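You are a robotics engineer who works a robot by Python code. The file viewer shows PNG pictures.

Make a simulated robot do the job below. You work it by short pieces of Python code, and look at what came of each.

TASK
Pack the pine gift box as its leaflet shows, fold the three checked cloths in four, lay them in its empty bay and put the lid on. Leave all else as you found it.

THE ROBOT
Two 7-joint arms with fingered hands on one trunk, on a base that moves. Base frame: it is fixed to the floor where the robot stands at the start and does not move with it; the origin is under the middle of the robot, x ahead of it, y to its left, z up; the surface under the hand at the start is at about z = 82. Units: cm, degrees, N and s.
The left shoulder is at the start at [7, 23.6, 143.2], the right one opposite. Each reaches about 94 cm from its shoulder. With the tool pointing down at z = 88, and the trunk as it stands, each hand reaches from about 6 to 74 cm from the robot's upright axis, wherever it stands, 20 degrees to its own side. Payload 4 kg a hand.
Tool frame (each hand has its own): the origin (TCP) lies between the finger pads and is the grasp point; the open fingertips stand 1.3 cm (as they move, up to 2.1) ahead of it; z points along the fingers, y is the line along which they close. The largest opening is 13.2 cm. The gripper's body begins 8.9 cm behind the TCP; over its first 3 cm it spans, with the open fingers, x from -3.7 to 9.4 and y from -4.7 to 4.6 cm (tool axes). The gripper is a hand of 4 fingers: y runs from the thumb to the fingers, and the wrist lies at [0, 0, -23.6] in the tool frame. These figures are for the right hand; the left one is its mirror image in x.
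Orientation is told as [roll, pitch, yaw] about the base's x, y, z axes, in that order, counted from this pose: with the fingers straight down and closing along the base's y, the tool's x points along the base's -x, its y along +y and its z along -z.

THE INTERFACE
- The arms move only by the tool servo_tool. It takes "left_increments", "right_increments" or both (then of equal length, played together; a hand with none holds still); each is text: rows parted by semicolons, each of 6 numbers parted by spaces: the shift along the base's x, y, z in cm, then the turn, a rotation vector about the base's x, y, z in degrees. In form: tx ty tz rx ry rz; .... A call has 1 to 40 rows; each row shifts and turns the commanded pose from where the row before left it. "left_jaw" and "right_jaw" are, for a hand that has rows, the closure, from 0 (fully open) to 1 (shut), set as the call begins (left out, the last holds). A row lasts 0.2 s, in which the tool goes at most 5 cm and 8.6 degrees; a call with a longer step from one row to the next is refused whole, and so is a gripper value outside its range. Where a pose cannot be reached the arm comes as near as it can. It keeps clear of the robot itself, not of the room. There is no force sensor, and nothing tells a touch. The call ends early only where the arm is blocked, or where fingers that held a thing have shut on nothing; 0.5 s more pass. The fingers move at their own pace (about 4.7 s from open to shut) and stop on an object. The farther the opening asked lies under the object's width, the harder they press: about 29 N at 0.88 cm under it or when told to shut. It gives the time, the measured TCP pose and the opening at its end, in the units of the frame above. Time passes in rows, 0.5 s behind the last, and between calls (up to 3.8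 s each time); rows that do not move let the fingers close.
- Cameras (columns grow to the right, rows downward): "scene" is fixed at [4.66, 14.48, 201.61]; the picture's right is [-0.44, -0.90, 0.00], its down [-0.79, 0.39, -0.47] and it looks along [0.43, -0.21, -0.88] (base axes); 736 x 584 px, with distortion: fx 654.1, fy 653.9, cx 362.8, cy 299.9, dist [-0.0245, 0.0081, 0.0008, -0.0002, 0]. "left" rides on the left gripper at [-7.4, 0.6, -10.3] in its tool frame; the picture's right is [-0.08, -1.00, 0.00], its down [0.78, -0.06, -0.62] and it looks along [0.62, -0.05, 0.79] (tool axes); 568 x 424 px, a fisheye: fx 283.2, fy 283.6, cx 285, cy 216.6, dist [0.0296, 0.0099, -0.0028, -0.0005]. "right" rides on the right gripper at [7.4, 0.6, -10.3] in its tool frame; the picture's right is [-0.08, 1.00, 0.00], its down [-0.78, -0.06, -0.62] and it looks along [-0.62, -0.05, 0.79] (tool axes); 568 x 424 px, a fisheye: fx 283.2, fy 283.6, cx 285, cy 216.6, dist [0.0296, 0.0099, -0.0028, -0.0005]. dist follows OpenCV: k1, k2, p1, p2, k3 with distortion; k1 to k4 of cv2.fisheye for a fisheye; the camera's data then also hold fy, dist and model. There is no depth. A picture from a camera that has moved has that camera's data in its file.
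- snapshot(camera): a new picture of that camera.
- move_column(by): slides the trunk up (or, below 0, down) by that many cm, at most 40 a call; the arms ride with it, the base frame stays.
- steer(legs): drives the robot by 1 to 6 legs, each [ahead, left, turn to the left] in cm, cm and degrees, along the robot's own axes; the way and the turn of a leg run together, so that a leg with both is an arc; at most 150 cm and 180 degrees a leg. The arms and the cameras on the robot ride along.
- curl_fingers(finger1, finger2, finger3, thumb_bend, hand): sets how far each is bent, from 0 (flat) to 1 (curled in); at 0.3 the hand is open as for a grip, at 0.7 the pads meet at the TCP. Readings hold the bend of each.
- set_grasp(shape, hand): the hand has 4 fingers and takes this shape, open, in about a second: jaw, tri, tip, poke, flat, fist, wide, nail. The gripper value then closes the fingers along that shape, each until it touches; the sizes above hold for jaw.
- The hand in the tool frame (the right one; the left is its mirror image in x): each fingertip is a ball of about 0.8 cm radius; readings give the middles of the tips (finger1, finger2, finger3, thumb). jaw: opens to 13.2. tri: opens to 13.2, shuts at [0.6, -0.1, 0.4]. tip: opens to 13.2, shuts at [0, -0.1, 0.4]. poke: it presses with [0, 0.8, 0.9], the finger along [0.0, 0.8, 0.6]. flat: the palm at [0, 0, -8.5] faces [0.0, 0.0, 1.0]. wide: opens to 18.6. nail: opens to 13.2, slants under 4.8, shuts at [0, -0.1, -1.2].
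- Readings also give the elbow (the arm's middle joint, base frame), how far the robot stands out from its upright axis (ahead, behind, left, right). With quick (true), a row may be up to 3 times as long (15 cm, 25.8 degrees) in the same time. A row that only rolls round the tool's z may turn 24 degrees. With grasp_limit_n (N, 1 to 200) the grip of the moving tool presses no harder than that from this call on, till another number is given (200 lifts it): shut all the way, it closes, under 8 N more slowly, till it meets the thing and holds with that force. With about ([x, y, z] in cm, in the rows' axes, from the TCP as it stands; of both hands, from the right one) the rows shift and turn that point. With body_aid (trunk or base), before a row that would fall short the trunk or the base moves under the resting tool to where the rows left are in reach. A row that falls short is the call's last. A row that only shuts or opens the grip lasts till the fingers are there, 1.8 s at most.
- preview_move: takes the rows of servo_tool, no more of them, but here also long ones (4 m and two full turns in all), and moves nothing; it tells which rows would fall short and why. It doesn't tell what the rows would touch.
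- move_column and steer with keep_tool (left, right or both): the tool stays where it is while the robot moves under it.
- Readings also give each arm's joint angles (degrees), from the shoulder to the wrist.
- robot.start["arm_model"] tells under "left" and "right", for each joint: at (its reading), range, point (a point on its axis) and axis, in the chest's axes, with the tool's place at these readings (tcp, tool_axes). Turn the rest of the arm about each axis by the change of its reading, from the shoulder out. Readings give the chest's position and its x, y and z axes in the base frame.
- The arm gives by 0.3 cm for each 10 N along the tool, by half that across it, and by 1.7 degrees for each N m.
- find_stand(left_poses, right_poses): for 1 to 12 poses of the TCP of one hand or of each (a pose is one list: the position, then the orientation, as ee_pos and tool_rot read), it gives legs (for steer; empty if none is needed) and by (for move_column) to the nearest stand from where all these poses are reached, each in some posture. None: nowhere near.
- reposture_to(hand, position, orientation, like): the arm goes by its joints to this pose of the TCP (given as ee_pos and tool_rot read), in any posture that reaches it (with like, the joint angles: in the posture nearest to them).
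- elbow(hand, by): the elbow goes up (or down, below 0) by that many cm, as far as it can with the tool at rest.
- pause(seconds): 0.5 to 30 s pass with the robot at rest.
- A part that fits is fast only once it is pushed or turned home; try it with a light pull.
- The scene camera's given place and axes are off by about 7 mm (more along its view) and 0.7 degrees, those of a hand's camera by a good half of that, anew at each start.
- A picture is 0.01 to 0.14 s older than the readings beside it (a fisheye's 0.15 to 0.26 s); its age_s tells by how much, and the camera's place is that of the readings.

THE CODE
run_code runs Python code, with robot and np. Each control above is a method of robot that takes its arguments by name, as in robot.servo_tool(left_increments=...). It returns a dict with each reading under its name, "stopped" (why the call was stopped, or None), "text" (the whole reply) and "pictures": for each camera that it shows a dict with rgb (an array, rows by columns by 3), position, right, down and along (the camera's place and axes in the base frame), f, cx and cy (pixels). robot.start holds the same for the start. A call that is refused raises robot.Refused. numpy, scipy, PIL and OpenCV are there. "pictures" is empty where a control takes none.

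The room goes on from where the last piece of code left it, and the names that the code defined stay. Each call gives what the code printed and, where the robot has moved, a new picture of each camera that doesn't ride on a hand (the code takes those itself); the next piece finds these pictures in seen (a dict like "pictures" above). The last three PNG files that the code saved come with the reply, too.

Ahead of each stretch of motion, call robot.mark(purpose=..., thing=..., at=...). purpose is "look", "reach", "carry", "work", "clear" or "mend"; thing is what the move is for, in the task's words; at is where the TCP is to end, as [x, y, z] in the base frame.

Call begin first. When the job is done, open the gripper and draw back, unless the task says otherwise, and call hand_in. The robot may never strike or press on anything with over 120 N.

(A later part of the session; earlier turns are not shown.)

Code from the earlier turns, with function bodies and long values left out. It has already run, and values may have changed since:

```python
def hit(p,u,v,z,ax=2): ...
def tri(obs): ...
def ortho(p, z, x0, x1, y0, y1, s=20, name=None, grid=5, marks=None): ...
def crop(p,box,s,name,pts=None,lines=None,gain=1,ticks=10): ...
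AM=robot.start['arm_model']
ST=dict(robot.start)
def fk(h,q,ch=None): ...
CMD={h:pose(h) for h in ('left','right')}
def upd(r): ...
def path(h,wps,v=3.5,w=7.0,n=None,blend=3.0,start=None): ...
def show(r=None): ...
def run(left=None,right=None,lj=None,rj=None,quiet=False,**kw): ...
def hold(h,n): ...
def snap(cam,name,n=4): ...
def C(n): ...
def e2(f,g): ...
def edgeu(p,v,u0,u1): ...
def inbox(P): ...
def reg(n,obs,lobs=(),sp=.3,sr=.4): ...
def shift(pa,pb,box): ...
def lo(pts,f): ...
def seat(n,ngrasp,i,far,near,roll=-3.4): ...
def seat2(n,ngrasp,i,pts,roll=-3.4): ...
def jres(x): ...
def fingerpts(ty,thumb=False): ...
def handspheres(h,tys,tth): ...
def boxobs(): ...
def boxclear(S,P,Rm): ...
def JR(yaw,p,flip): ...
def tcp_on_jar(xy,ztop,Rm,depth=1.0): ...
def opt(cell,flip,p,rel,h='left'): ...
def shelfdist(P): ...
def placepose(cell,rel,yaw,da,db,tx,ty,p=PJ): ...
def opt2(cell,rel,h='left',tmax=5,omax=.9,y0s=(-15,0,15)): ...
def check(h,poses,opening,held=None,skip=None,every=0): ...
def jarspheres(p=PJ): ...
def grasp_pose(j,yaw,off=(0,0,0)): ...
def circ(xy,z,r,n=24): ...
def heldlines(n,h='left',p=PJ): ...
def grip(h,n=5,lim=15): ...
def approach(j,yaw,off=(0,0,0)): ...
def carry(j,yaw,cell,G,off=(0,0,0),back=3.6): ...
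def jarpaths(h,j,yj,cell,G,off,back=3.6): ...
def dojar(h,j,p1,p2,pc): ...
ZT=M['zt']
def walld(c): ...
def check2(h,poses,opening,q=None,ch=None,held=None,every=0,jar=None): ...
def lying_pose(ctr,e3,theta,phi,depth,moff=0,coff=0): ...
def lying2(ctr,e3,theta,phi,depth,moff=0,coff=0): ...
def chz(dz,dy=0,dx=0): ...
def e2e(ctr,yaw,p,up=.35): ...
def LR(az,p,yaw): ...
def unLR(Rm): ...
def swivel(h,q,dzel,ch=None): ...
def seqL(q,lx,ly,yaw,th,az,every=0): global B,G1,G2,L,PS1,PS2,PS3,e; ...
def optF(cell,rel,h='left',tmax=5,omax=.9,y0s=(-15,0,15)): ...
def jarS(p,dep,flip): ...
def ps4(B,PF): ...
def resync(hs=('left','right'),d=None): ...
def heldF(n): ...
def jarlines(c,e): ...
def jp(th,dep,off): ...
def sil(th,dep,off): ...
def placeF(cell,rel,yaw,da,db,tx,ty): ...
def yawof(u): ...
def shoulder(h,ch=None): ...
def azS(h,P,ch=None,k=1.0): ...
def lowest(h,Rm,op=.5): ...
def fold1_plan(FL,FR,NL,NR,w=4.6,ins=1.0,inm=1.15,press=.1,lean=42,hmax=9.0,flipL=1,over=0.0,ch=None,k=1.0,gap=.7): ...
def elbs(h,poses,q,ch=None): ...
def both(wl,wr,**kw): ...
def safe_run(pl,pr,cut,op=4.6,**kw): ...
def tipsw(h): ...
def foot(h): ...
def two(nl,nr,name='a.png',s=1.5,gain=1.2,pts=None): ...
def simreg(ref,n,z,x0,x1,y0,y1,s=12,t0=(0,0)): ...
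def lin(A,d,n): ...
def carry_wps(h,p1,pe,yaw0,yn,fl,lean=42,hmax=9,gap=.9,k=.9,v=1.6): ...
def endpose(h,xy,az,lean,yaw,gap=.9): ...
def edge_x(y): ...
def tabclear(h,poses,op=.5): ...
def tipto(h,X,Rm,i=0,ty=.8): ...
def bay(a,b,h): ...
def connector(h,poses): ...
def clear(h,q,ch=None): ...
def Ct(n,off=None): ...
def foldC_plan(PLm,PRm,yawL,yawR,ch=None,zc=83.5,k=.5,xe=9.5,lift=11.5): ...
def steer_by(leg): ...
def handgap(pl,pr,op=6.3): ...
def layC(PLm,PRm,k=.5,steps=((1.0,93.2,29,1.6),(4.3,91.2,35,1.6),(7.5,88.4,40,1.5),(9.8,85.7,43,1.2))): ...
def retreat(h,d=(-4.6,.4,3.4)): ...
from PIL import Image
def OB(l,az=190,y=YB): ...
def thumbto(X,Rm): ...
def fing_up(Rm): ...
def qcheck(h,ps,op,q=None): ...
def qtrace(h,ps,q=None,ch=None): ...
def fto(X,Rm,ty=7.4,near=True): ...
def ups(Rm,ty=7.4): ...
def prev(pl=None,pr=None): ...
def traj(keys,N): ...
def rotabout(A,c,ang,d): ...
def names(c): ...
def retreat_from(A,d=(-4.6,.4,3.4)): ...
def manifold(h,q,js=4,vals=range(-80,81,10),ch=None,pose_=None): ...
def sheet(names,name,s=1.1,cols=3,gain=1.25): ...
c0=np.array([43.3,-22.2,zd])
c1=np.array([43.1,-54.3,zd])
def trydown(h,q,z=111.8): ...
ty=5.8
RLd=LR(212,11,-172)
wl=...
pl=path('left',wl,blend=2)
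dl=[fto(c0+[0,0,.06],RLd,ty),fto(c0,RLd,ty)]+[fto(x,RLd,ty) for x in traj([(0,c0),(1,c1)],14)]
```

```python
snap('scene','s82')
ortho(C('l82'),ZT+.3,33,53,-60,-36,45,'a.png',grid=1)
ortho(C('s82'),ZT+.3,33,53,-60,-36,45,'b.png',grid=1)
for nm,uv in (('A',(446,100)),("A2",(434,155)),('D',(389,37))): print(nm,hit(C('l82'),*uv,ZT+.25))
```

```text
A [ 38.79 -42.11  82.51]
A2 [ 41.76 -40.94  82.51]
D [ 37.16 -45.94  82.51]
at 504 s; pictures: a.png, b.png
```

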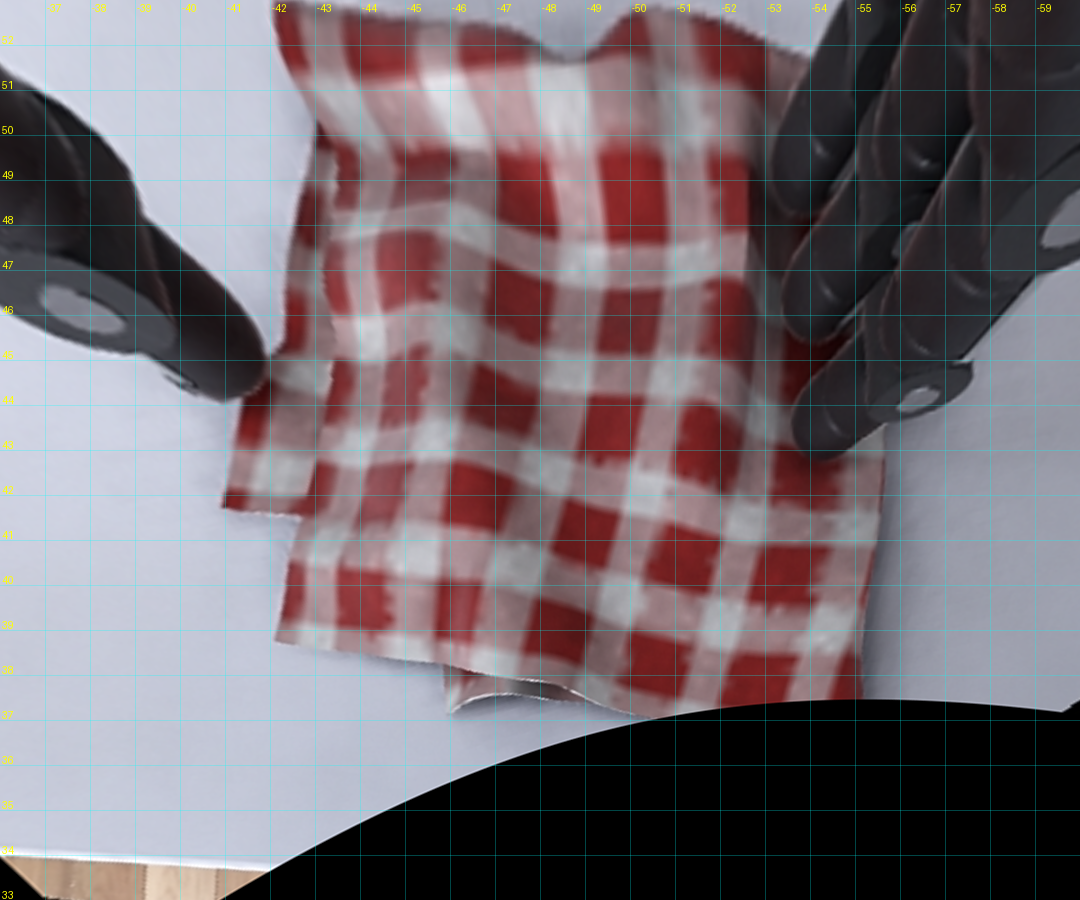

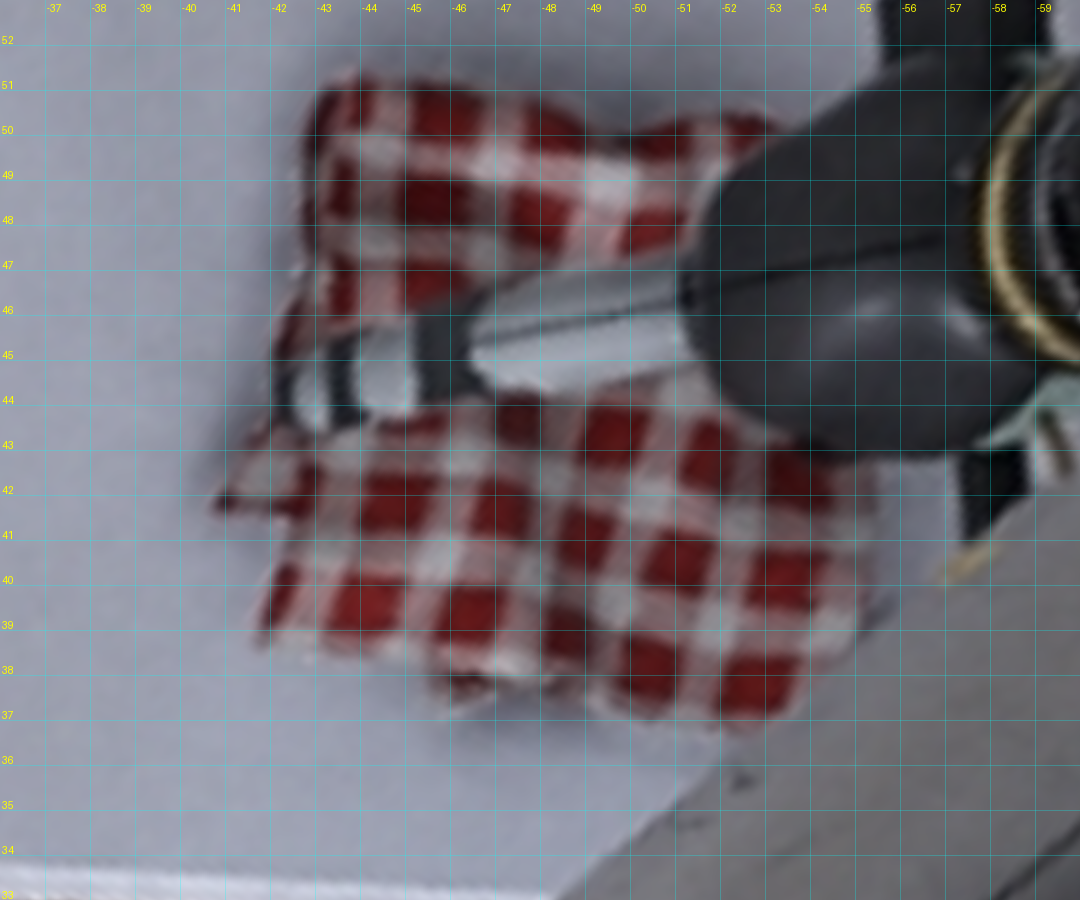

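```python
c2=c1+[0,3,0]
d2=[fto(x,RLd,5.8) for x in traj([(0,c1),(1,c2)],4)]
WL=([38,-27,92],LR(190,12,-185))
pl=d2+path('left',[fto(c2+[0,.5,4.5],RLd,5.8)+(1.6,),WL+(3.5,)],start=d2[-1],blend=2)
qLw,info=qtrace('left',pl); print('left wait',len(pl),info)
PA=np.array([39.6,-42.8]); 
for wp,az,l in (([38,-52,91],200,20),([37,-52,91],195,22)):
    pr=path('right',[(wp,LR(az,l,-10),3)],w=8); qe,info=qtrace('right',pr)
    qd,m5,cl,el=trydown('right',qe)
    VA=LR(180,0,-10)
    p3=path('right',[(np.r_[PA+[0,-1.5],88],LR(205,8,-10),3),(np.r_[PA,83.5],VA,1.5)],start=pr[-1])
    q3,i3=qtrace('right',p3,q=qd)
    print(info,'| down',np.round(qd),m5,cl,el,'|',i3)
p4=path('right',[(np.r_[PA,86],LR(215,4,-10),1.2),([39,-47,92],LR(225,12,-25),2),([38,-55,92],LR(240,16,-50),2.2),([37.5,-60.5,88.5],LR(255,20,-70),2)],start=p3[-1]); q4,i4=qtrace('right',p4,q=q3); print('flip',i4)
PD=np.array([38.4,-46.4]); VD=LR(180,0,-185)
p5=path('left',[(np.r_[PD+[0,3],88],LR(190,8,-185),3),(np.r_[PD,83.6],VD,1.5)],start=pl[-1]); q5,i5=qtrace('left',p5,q=qLw); print('left D',i5, handgap([p5[-1]],[p4[-1]],3.7))
```

```text
left wait 15 {'q2min': -3, 'lim': 20, 'shelf': 6.0, 'ik': np.float64(0.0), 'end': [-13, 18, -30, 120, 38, -91, -98]}
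{'q2min': 24, 'lim': 13, 'shelf': 12.8, 'ik': np.float64(0.0), 'end': [1, 24, -38, 115, -54, -76, 18]} | down [ -7.  21. -34. 117. -32. -78.  -7.] 54 13.2 [  5.8 -79.7 111.8] | {'q2min': -3, 'lim': 20, 'shelf': 9.1, 'ik': np.float64(0.0), 'end': [6, -3, -33, 83, -33, -89, -14]}
{'q2min': 30, 'lim': 17, 'shelf': 13.9, 'ik': np.float64(0.0), 'end': [4, 30, -49, 118, -37, -76, 13]} | down [ -9.  21. -49. 118.  32. -77. -59.] 37 14.5 [  3.8 -79.2 111.8] | {'q2min': -4, 'lim': 19, 'shelf': 9.1, 'ik': np.float64(0.0), 'end': [4, -4, -43, 83, 25, -89, -62]}
flip {'q2min': -18, 'lim': 5, 'shelf': 8.9, 'ik': np.float64(0.0), 'end': [-13, -18, 5, 111, 42, -94, -71]}
left D {'q2min': -3, 'lim': 20, 'shelf': 9.9, 'ik': np.float64(0.0), 'end': [2, -3, -44, 86, 33, -90, -84]} (np.float64(4.4), 0)
at 504 s; pictures: none, as the robot has not moved
```

```python
for wp,az,l in (([37,-52,91],195,22),([37,-54,91],185,24),([37,-54,91],190,28),([37,-56,91],180,22),([38,-52,91],200,20)):
    pr=path('right',[(wp,LR(az,l,-10),3),(np.r_[PA+[-.3,-1.5],88],LR(az,10,-10),3),(np.r_[PA,85.8],VA,1.5)],w=8)
    q3,i3=qtrace('right',pr); print(wp,az,l,i3,np.round(fk('right',q3)[2][3],1))
```

```text
[37, -52, 91] 195 22 {'q2min': -6, 'lim': 17, 'shelf': 7.9, 'ik': np.float64(0.0), 'end': [6, -6, -28, 84, -48, -93, -3]} [ 13.2 -64.  111. ]
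[37, -54, 91] 185 24 {'q2min': -5, 'lim': 18, 'shelf': 7.9, 'ik': np.float64(0.0), 'end': [5, -5, -30, 86, -37, -93, -12]} [ 12.5 -64.5 110.9]
[37, -54, 91] 190 28 {'q2min': -3, 'lim': 18, 'shelf': 7.9, 'ik': np.float64(0.0), 'end': [3, -3, -35, 88, -15, -93, -30]} [ 11.7 -65.2 110.7]
[37, -56, 91] 180 22 {'q2min': -6, 'lim': 17, 'shelf': 7.9, 'ik': np.float64(0.0), 'end': [6, -6, -28, 85, -47, -93, -4]} [ 13.1 -64.  111. ]
[38, -52, 91] 200 20 {'q2min': -7, 'lim': 13, 'shelf': 7.9, 'ik': np.float64(0.0), 'end': [7, -7, -26, 82, -61, -93, 8]} [ 14.3 -63.5 111.3]
at 504 s; pictures: none, as the robot has not moved
```

```python
pr=path('right',[([37,-56,91.5],LR(188,26,-10),2.6),(np.r_[PA+[-.5,-3],88.5],LR(190,14,-10),2.5)],w=8,blend=2)
pr=[CMD['right']]*4+pr
n=max(len(pl),len(pr)); pl_=pl+[pl[-1]]*(n-len(pl)); pr_=pr+[pr[-1]]*(n-len(pr))
print(n,handgap(pl_,pr_,13.2),qtrace('right',pr_)[1],prev(pl_,pr_))
assert handgap(pl_,pr_,13.2)[0]>1
robot.mark(purpose='reach',thing='red checked cloth',at=np.r_[PA,85.8].tolist())
run(left=pl_[:6],right=pr_[:6],rj=.72,quiet=True)
run(left=pl_[6:],right=pr_[6:],lj=.72)
p3=path('right',[(np.r_[PA,85.8],VA,1.5)],w=5,blend=2); q3,i3=qtrace('right',p3); print(i3,np.round(fk('right',q3)[2][3],1),prev(None,p3))
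```

```text
19 (np.float64(2.6), 18) {'q2min': 12, 'lim': 18, 'shelf': 12.7, 'ik': np.float64(0.0), 'end': [2, 12, -44, 104, -22, -85, -12]} every row is in reach
left [ 37.93 -26.81  91.78] [-3.0, 11.7, 175.1] open 3.65 err [-0.07  0.19 -0.22] 0.4 q [-12.6, 19.1, -31.5, 120.1, 39.1, -90.7, -97.8] elb [2.3, -11.69, 111.9]
right [ 39.05 -45.64  88.54] [4.8, -13.1, -10.8] open 3.83 err [-0.05  0.16  0.04] 0.3 q [1.5, 12.5, -44.9, 104.9, -19.1, -85.5, -14.0] elb [10.4, -73.89, 110.71]
t 509.6 base [0.2, -44.43, 0.2] chest [0.35, -45.05, 145.02] stopped None
{'q2min': -4, 'lim': 19, 'shelf': 7.9, 'ik': np.float64(0.0), 'end': [3, -4, -33, 88, -23, -93, -24]} [ 11.8 -64.8 110.7] every row is in reach
at 510 s; pictures: scene
```

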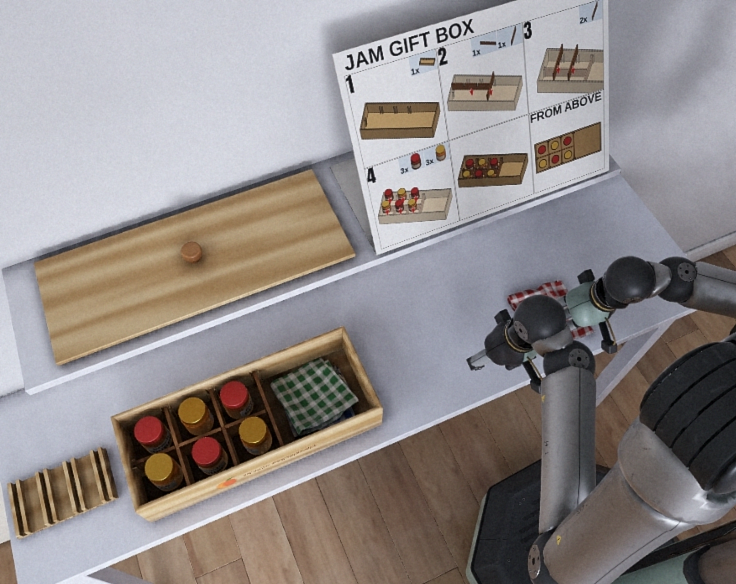

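```python
import inspect
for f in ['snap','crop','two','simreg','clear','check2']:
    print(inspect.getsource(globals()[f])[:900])
s=snap('scene','s83'); r=snap('right','r83'); l=snap('left','l83')
ortho(s,ZT+.4,30,62,-64,-30,s=26,name='a.png')
Image.fromarray(r['rgb']).resize((1136,848),Image.BICUBIC).save('b.png')
Image.fromarray(l['rgb']).resize((1136,848),Image.BICUBIC).save('c.png')
```

```text
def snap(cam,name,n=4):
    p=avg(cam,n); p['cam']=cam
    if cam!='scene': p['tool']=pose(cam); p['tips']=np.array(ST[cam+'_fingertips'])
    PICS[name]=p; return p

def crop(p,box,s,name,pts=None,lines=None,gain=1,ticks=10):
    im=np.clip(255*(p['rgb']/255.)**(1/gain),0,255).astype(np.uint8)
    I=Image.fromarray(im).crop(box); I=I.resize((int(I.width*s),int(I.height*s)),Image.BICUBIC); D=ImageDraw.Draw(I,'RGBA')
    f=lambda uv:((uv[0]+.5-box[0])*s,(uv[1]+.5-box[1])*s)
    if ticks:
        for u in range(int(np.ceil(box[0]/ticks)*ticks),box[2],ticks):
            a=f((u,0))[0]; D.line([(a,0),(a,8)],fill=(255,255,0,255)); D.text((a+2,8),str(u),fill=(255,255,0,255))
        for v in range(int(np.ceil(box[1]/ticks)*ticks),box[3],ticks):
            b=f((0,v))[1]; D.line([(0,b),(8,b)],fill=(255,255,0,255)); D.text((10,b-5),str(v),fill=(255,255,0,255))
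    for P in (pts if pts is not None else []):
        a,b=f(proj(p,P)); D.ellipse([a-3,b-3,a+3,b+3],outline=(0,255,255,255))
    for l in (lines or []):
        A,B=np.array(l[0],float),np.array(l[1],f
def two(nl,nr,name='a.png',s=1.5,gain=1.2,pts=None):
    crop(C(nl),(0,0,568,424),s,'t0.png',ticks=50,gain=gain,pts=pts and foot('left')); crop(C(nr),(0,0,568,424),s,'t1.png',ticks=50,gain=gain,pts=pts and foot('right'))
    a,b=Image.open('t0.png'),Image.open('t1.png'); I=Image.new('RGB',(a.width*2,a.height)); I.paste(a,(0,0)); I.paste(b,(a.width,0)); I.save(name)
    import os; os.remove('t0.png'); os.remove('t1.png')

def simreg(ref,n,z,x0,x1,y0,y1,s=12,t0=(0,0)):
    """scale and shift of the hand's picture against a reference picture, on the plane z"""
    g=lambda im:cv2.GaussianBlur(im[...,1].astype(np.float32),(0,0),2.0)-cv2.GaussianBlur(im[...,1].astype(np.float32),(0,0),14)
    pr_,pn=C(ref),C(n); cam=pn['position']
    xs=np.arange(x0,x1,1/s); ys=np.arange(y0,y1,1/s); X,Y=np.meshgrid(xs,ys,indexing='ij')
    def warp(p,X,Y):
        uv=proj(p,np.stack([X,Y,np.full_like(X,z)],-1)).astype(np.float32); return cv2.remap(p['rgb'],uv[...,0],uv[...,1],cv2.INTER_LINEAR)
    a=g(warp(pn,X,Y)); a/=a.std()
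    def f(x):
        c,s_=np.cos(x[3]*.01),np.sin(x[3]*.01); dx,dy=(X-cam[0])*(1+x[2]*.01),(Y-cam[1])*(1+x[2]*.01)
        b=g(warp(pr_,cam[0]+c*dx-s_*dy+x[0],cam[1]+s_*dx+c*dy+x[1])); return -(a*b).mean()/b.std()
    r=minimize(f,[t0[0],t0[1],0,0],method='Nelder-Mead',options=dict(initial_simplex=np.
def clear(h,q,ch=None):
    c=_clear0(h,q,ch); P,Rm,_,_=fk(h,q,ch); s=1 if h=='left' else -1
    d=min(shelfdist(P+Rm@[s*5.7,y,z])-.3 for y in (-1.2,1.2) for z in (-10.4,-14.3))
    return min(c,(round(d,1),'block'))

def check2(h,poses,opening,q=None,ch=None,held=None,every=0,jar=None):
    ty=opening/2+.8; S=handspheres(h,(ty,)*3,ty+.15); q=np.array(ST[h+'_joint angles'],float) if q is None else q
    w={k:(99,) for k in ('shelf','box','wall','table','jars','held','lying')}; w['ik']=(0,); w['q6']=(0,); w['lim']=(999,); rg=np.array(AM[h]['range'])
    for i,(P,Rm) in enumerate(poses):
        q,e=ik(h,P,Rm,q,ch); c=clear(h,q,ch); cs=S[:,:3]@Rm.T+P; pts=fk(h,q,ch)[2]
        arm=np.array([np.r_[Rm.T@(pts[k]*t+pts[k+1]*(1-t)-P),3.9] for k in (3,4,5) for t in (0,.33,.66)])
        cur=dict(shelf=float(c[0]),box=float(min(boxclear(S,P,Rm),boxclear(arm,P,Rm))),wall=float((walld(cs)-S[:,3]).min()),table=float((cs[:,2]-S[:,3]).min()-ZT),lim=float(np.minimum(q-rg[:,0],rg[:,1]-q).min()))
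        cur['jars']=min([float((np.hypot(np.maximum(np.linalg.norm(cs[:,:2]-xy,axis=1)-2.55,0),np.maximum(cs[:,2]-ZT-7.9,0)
at 510 s; pictures: a.png, b.png, c.png
```

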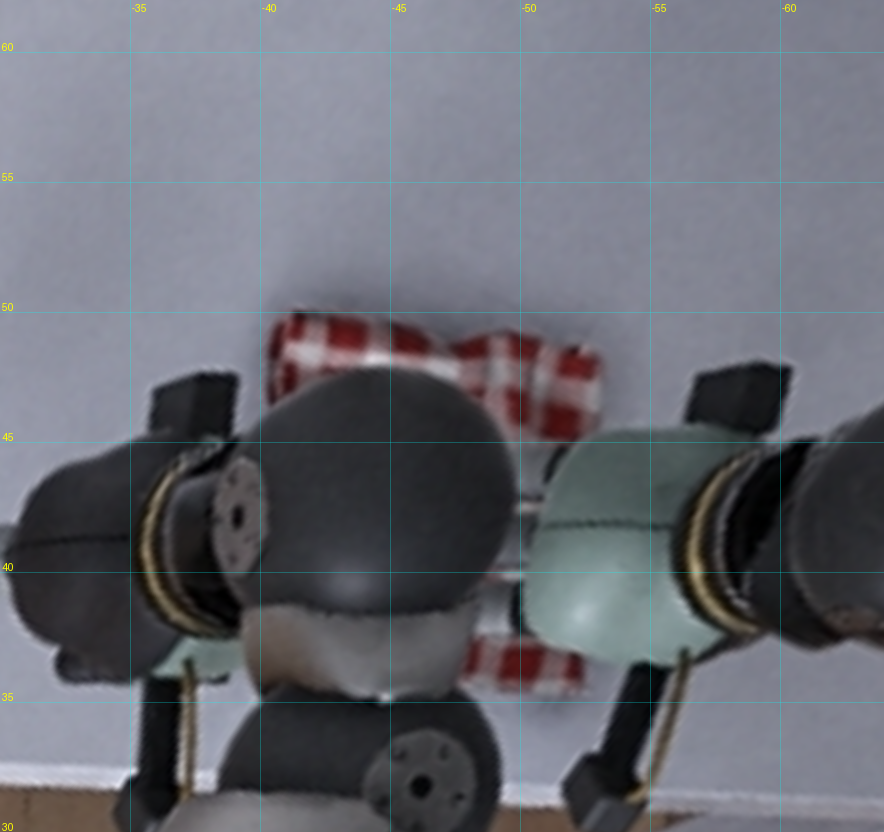

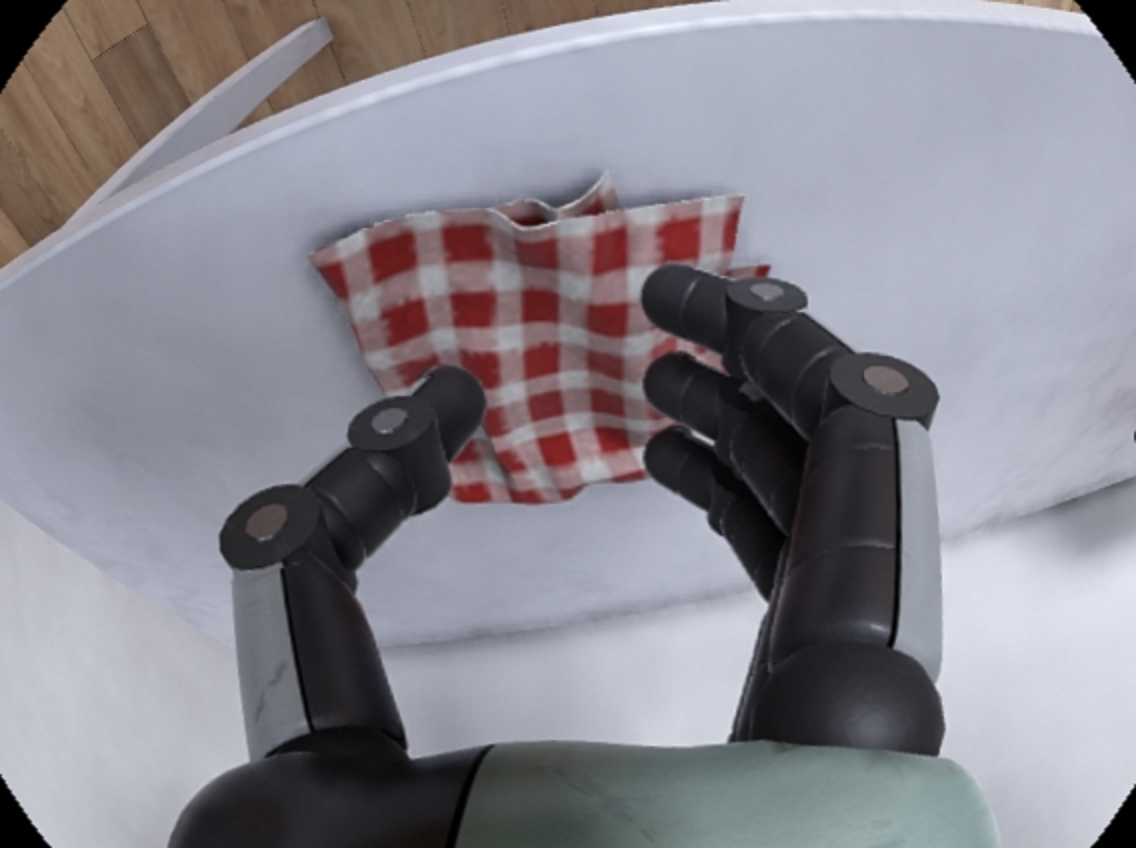

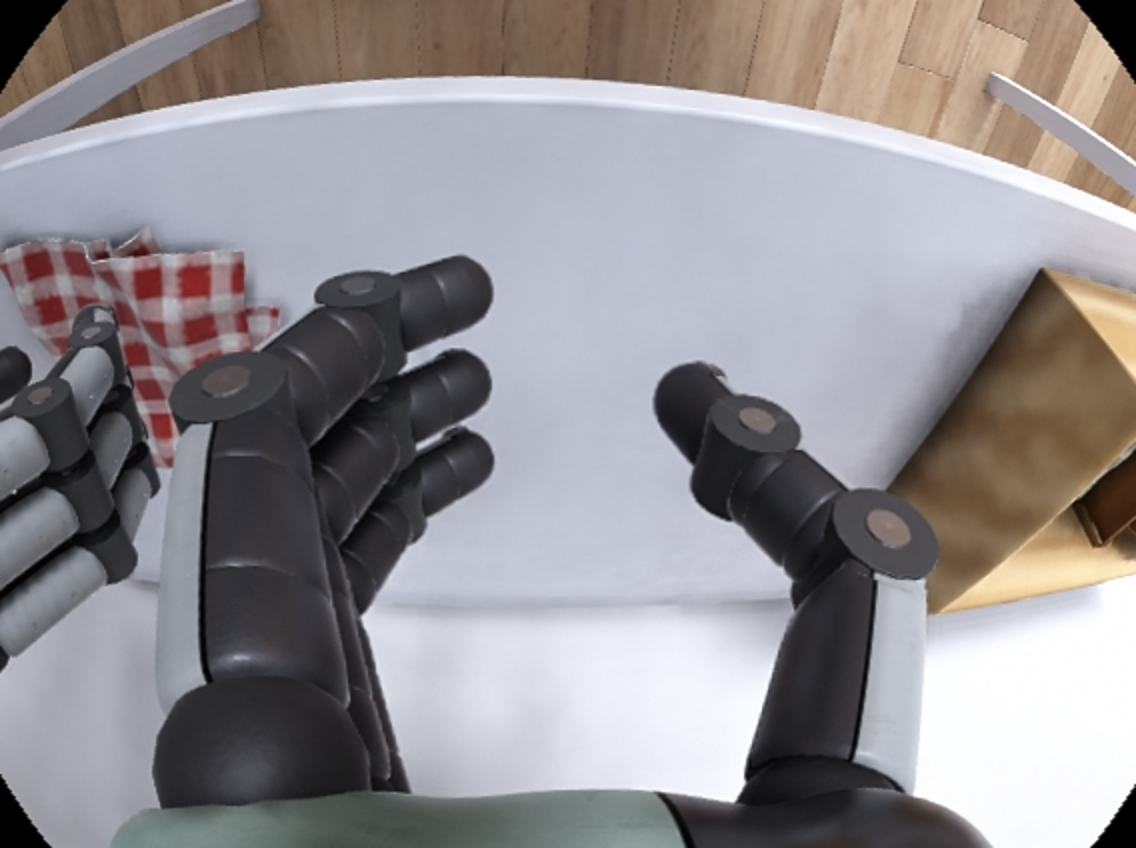

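```python
ortho(C('r83'),ZT+.6,32,54,-58,-32,s=36,name='a.png',grid=2)
ortho(C('l83'),ZT+.6,32,54,-58,-32,s=36,name='b.png',grid=2)
crop(C('r83'),(140,70,420,270),4,'c.png',ticks=20,gain=1.2)
for n,(ur,vr),(ul,vl) in (('A',(744/2,196/2),(243/2,251/2)),('A2',(770/2,265/2),(279/2,308/2)),('D',(607/2,172/2),(147/2,227/2)),('cr',(308/2,256/2),(0/2,251/2))):
    print(n,tri([(C('r83'),ur,vr),(C('l83'),ul,vl)]),hit(C('r83'),ur,vr,ZT+.5).round(2))
```

```text
A (array([ 38.77, -39.19,  82.42]), [0.21, 0.21]) [ 38.3  -39.33  82.76]
A2 (array([ 41.5 , -38.47,  82.61]), [0.22, 0.22]) [ 41.09 -38.56  82.76]
D (array([ 36.99, -43.12,  82.39]), [0.23, 0.23]) [ 36.55 -43.14  82.76]
cr (array([ 36.49, -52.52,  82.27]), [0.14, 0.14]) [ 36.11 -52.19  82.76]
at 510 s; pictures: a.png, b.png, c.png
```

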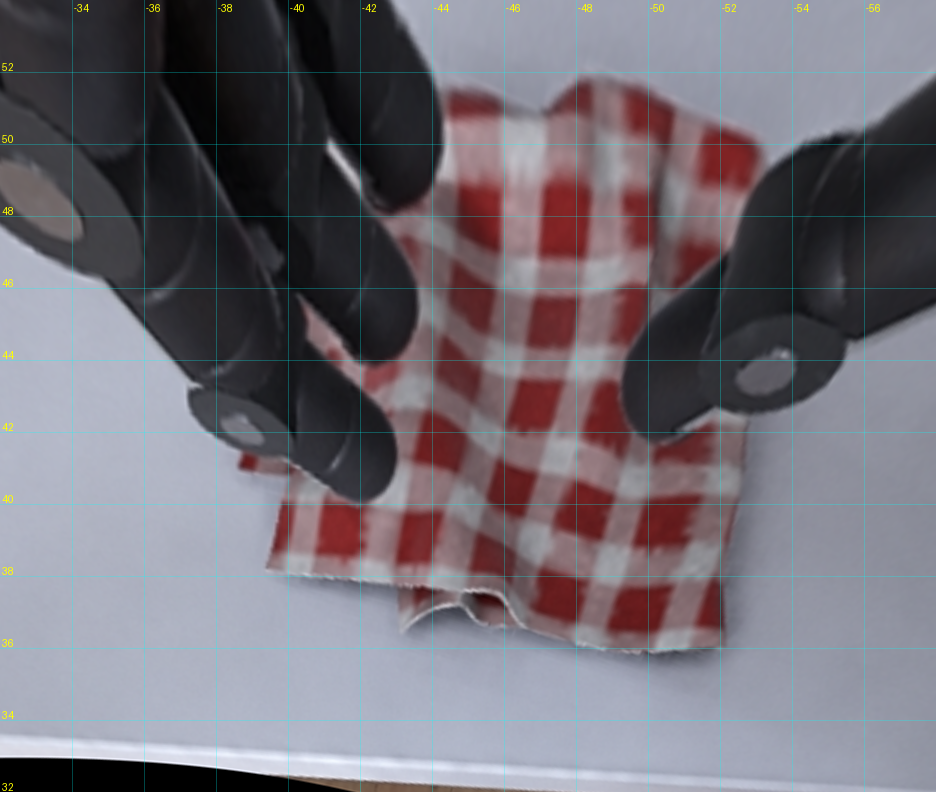

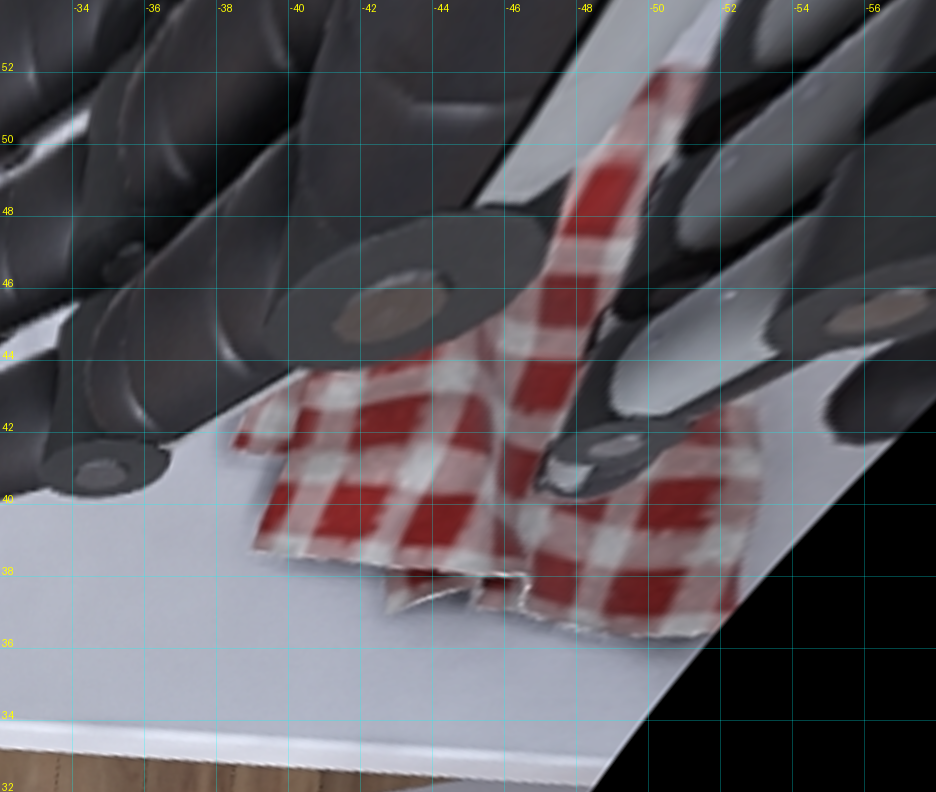

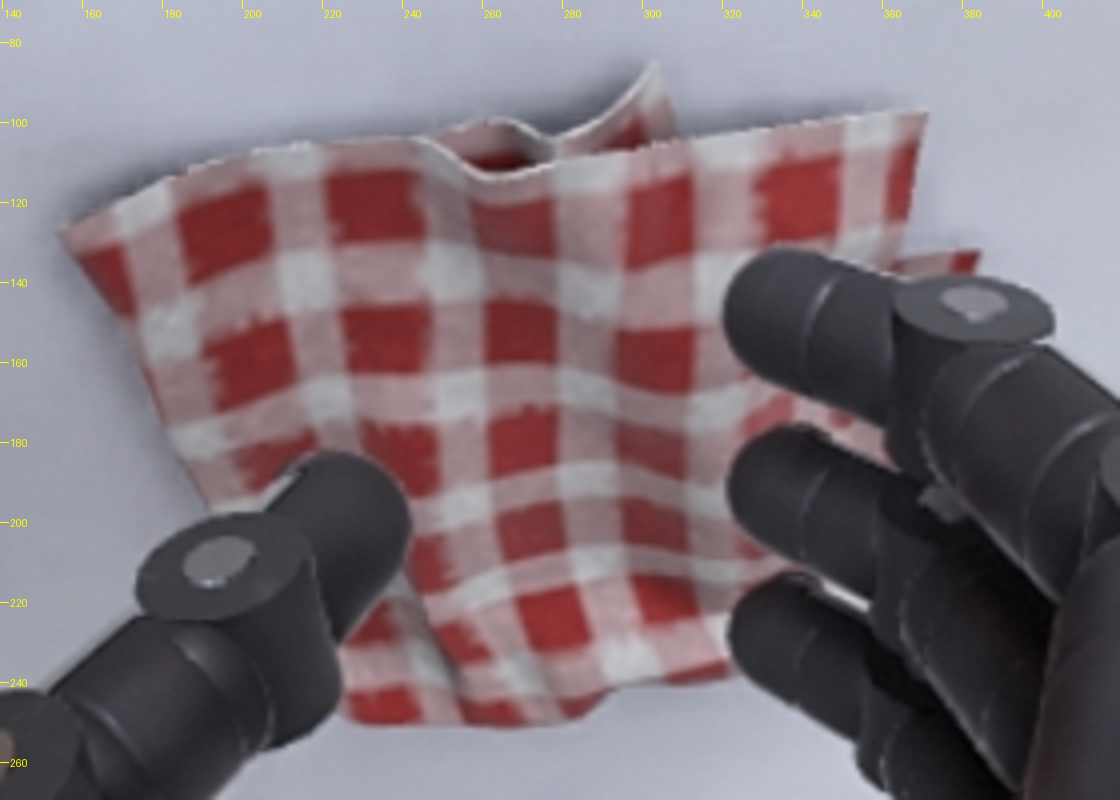

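```python
print(PA,PD,len(p3),p3[-1][0]); print(qtrace('right',p3)[1], handgap([CMD['left']]*len(p3),p3,3.8))
PA=np.array([39.55,-43.0])
p3=path('right',[(np.r_[PA+[-.1,-.6],86.6],LR(190,4,-10),1.6),(np.r_[PA,85.2],VA,1.2)],w=4,blend=2)
print(len(p3),qtrace('right',p3)[1], handgap([CMD['left']]*len(p3),p3,3.8)); print(prev(pr=p3))
```

```text
[ 39.6 -42.8] [ 38.4 -46.4] 5 [ 39.6 -42.8  85.8]
{'q2min': -4, 'lim': 19, 'shelf': 7.9, 'ik': np.float64(0.0), 'end': [3, -4, -33, 88, -23, -93, -24]} (np.float64(4.5), 4)
6 {'q2min': -3, 'lim': 20, 'shelf': 8.3, 'ik': np.float64(0.0), 'end': [3, -3, -33, 87, -23, -92, -24]} (np.float64(4.7), 5)
every row is in reach
at 510 s; pictures: scene
```

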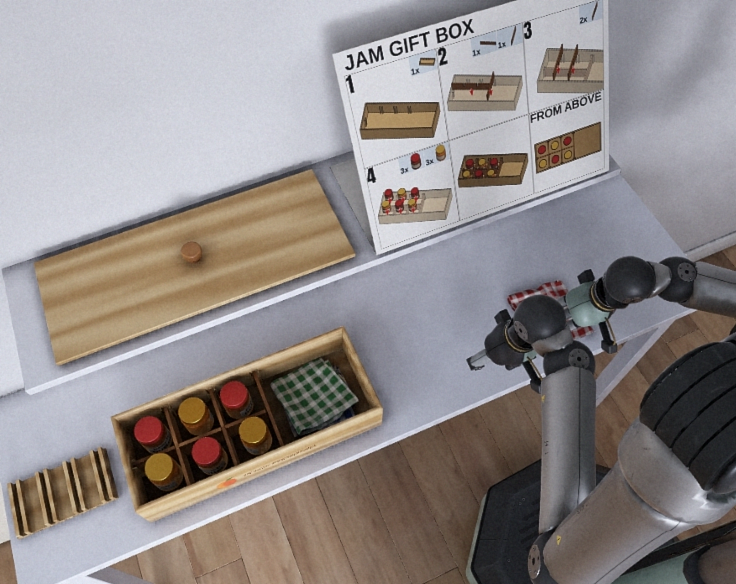

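```python
robot.mark(purpose='reach',thing='red checked cloth, top corner',at=[39.55,-43.0,83.5])
run(right=p3)
r=snap('right','r84'); l=snap('left','l84')
tw=tipsw('right'); print(tw.round(2))
ortho(C('r84'),ZT+.5,33,47,-52,-36,s=55,name='a.png',grid=1,marks=tw)
ortho(C('r83'),ZT+.5,33,47,-52,-36,s=55,name='b.png',grid=1,marks=tw)
two('l84','r84','c.png')
```

```text
left [ 37.92 -26.77  91.79] [-3.0, 11.7, 175.2] open 3.65 err [-0.08  0.23 -0.21] 0.5 q [-12.6, 19.1, -31.5, 120.1, 39.1, -90.7, -97.8] elb [2.3, -11.69, 111.9]
right [ 39.52 -42.78  85.27] [-0.1, 0.0, -10.1] open 3.83 err [-0.03  0.22  0.07] 0.1 q [3.1, -3.0, -33.6, 88.0, -22.6, -92.5, -23.5] elb [11.71, -65.01, 110.69]
t 511.2 base [0.2, -44.43, 0.2] chest [0.36, -45.01, 145.02] stopped None
[[ 37.64 -39.78  84.79]
 [ 40.07 -40.14  84.78]
 [ 42.29 -40.53  84.76]
 [ 38.98 -45.65  84.97]]
Traceback (most recent call last):
  File "code256", line 5, in <module>
    ortho(C('r84'),ZT+.5,33,47,-52,-36,s=55,name='a.png',grid=1,marks=tw)
    ~~~~~^^^^^^^^^^^^^^^^^^^^^^^^^^^^^^^^^^^^^^^^^^^^^^^^^^^^^^^^^^^^^^^^
  File "code3", line 55, in ortho
    for m in (marks or []):
              ^^^^^^^^^^^
ValueError: The truth value of an array with more than one element is ambiguous. Use a.any() or a.all()
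at 511 s; pictures: scene
```

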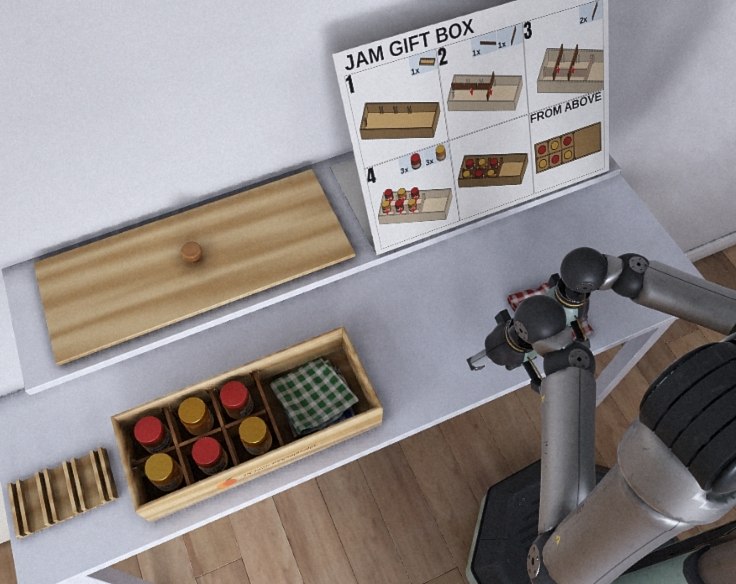

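```python
ortho(C('r84'),ZT+.4,33,47,-52,-36,s=55,name='a.png',grid=1,marks=list(tw))
ortho(C('r83'),ZT+.4,33,47,-52,-36,s=55,name='b.png',grid=1,marks=list(tw))
two('l84','r84','c.png')
```

```text
at 511 s; pictures: a.png, b.png, c.png
```

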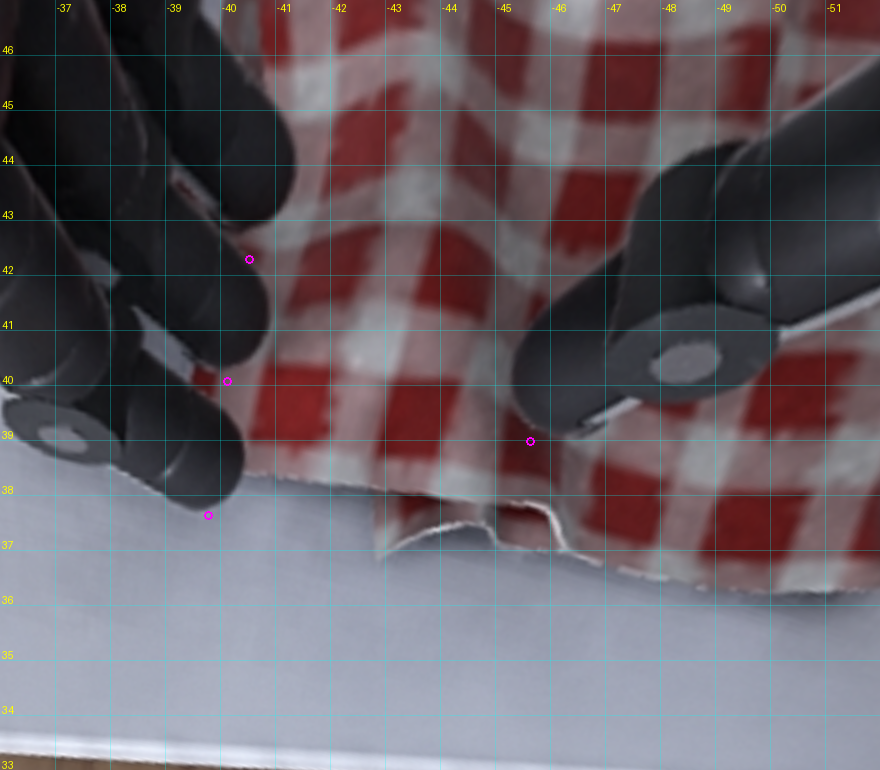

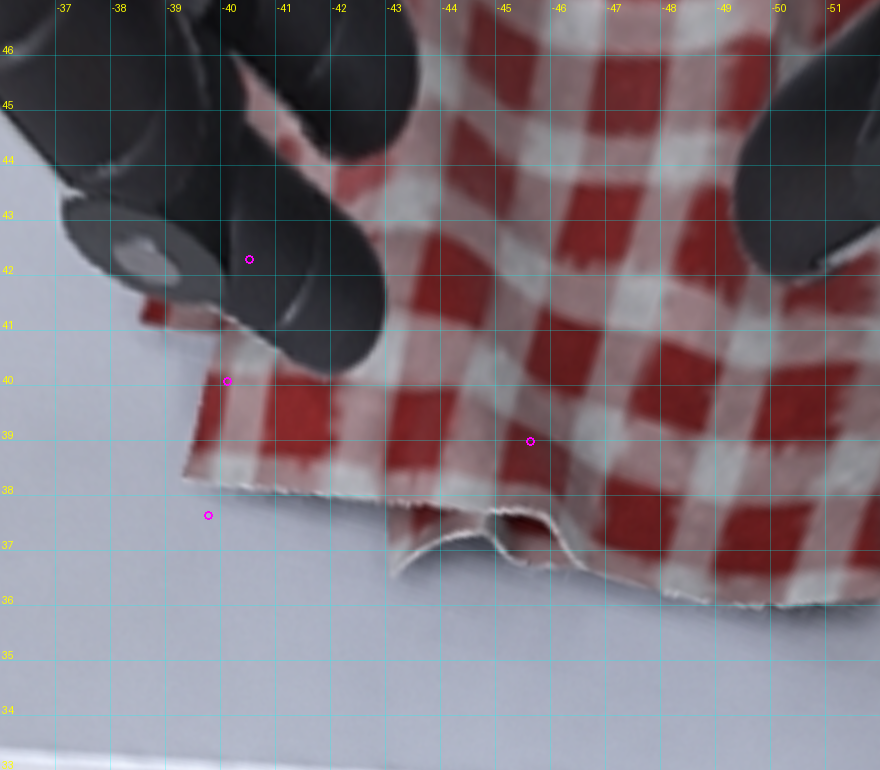

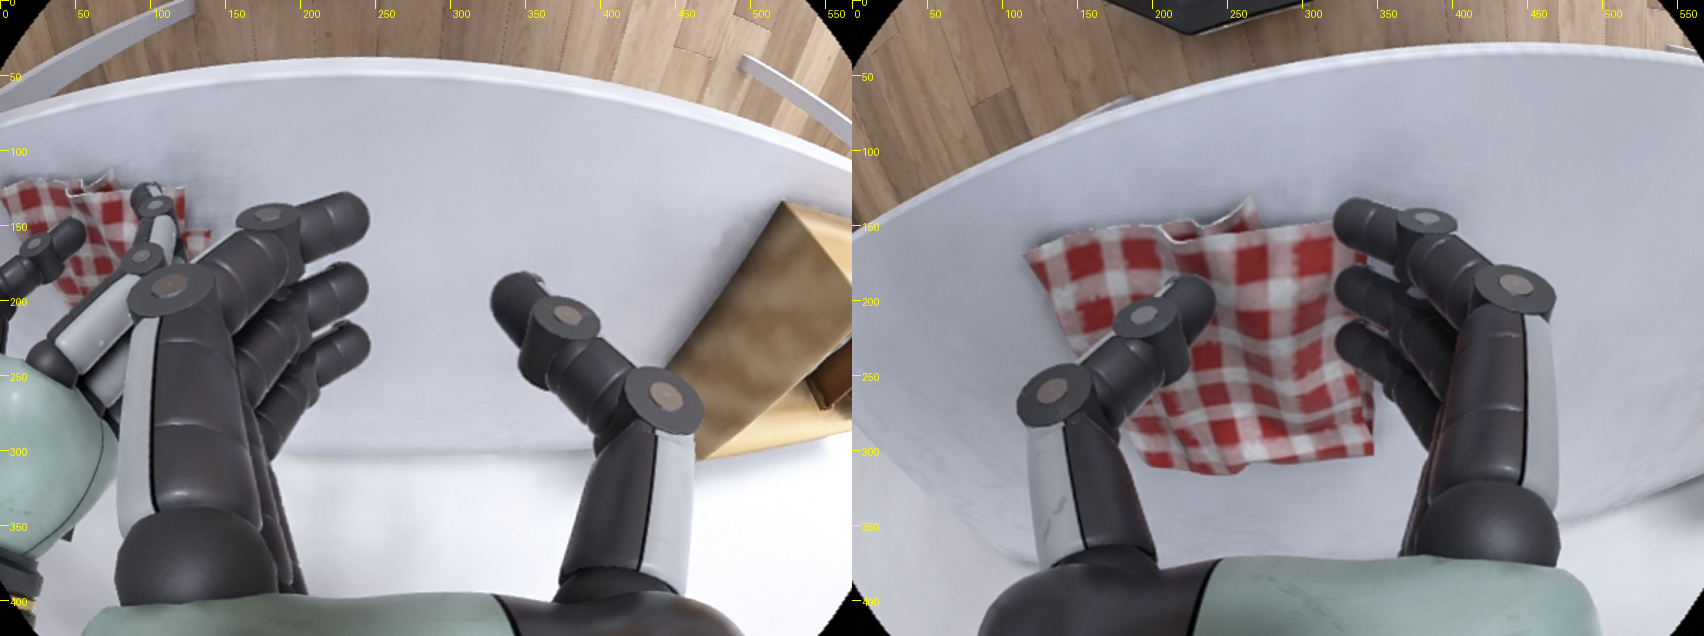

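```python
PA=np.array([39.3,-43.15])
run(right=path('right',[(np.r_[PA,83.5],VA,.7)],blend=2),quiet=True)
robot.mark(purpose='work',thing='red checked cloth: pinch its top corner',at=[39.3,-43.15,83.5])
run(right=hold('right',9),rj=.975,grasp_limit_n=16,quiet=True)
upd(robot.curl_fingers(finger2=.76,thumb_bend=.71,hand='right')); show()
r=snap('right','r85'); l=snap('left','l85'); print(tipsw('right').round(2))
crop(C('r85'),(130,90,430,330),3.5,'a.png',ticks=20,gain=1.3); crop(C('l85'),(0,80,200,260),4.5,'b.png',ticks=20,gain=1.3)
```

```text
left [ 37.93 -26.77  91.79] [-3.0, 11.7, 175.2] open 3.65 err [-0.07  0.23 -0.21] 0.5 q [-12.6, 19.1, -31.5, 120.1, 39.1, -90.7, -97.8] elb [2.3, -11.69, 111.9]
right [ 39.27 -42.9   83.7 ] [-0.1, -0.2, -10.1] open 1.32 err [-0.03  0.25  0.2 ] 0.2 q [3.4, -2.0, -34.7, 86.0, -22.1, -89.8, -22.8] elb [11.81, -65.58, 110.6]
t 517.3 base [0.21, -44.43, 0.2] chest [0.34, -45.0, 145.02] stopped None
[[ 37.21 -41.77  83.23]
 [ 39.42 -42.03  83.2 ]
 [ 41.67 -42.27  83.2 ]
 [ 39.13 -43.93  83.42]]
at 517 s; pictures: scene, a.png, b.png
```

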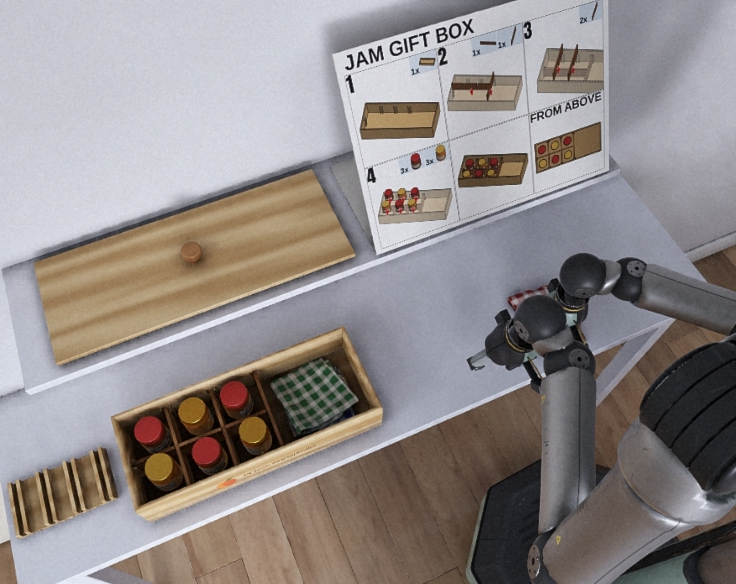

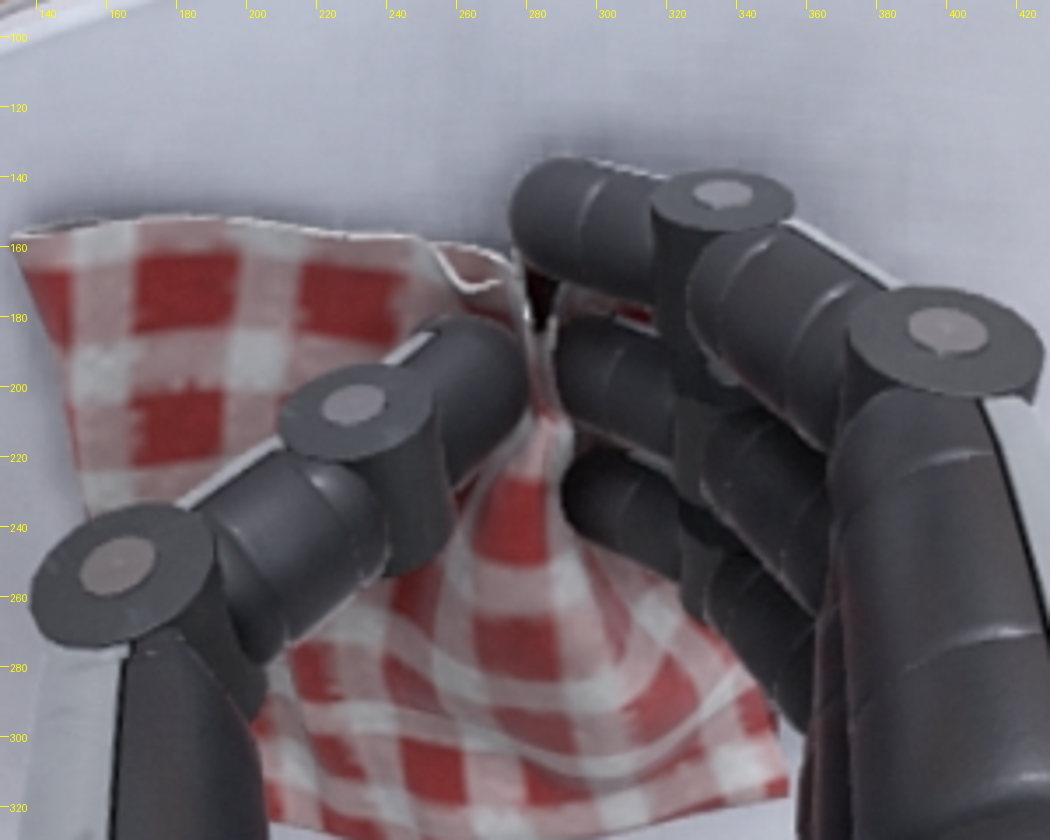

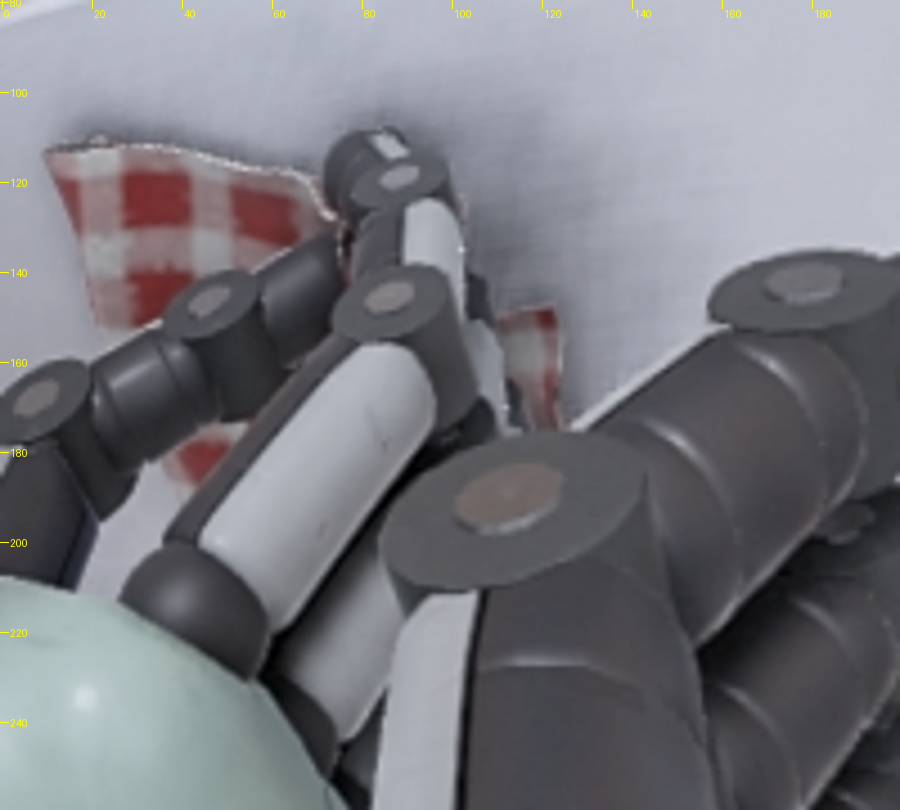

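```python
print(AM['right']['range'])
for az,l in ((190,8),(190,16),(170,12),(210,12),(150,10)):
    w1=[([39.1,-44.0,86.2],LR(az,l*.3,-16),1.0),([38.7,-46.5,88.8],LR(az,l*.7,-40),1.5)]
    w2=[([38.2,-51,90.6],LR(az,l,-85),1.6),([37.8,-56.5,90.2],LR(az,l,-130),1.6),([37.5,-60.5,88.3],LR(az,l,-165),1.5)]
    ps=path('right',w1+w2,w=8,blend=2)
    print(az,l,len(ps),qtrace('right',ps)[1],handgap([CMD['left']]*len(ps),ps,2))
```

```text
[[-66.0, 170.0], [-23.0, 147.0], [-147.0, 147.0], [2.0, 144.0], [-84.0, 84.0], [-115.0, 115.0], [-172.0, 172.0]]
190 8 24 {'q2min': -2, 'lim': 21, 'shelf': 9.0, 'ik': np.float64(0.0), 'end': [-14, 9, -26, 113, 39, -89, 64]} (np.float64(5.1), 0)
190 16 24 {'q2min': -2, 'lim': 21, 'shelf': 9.4, 'ik': np.float64(0.0), 'end': [-21, 1, -20, 116, 38, -76, 55]} (np.float64(5.1), 0)
170 12 24 {'q2min': -2, 'lim': 21, 'shelf': 9.4, 'ik': np.float64(0.0), 'end': [-12, 16, -36, 113, 43, -85, 71]} (np.float64(5.1), 0)
210 12 24 {'q2min': -3, 'lim': 20, 'shelf': 9.2, 'ik': np.float64(0.0), 'end': [-19, -3, -15, 114, 37, -84, 51]} (np.float64(5.1), 0)
150 10 24 {'q2min': -2, 'lim': 18, 'shelf': 9.1, 'ik': np.float64(0.0), 'end': [-6, 20, -42, 111, 41, -91, 78]} (np.float64(5.1), 0)
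at 517 s; pictures: none, as the robot has not moved
```

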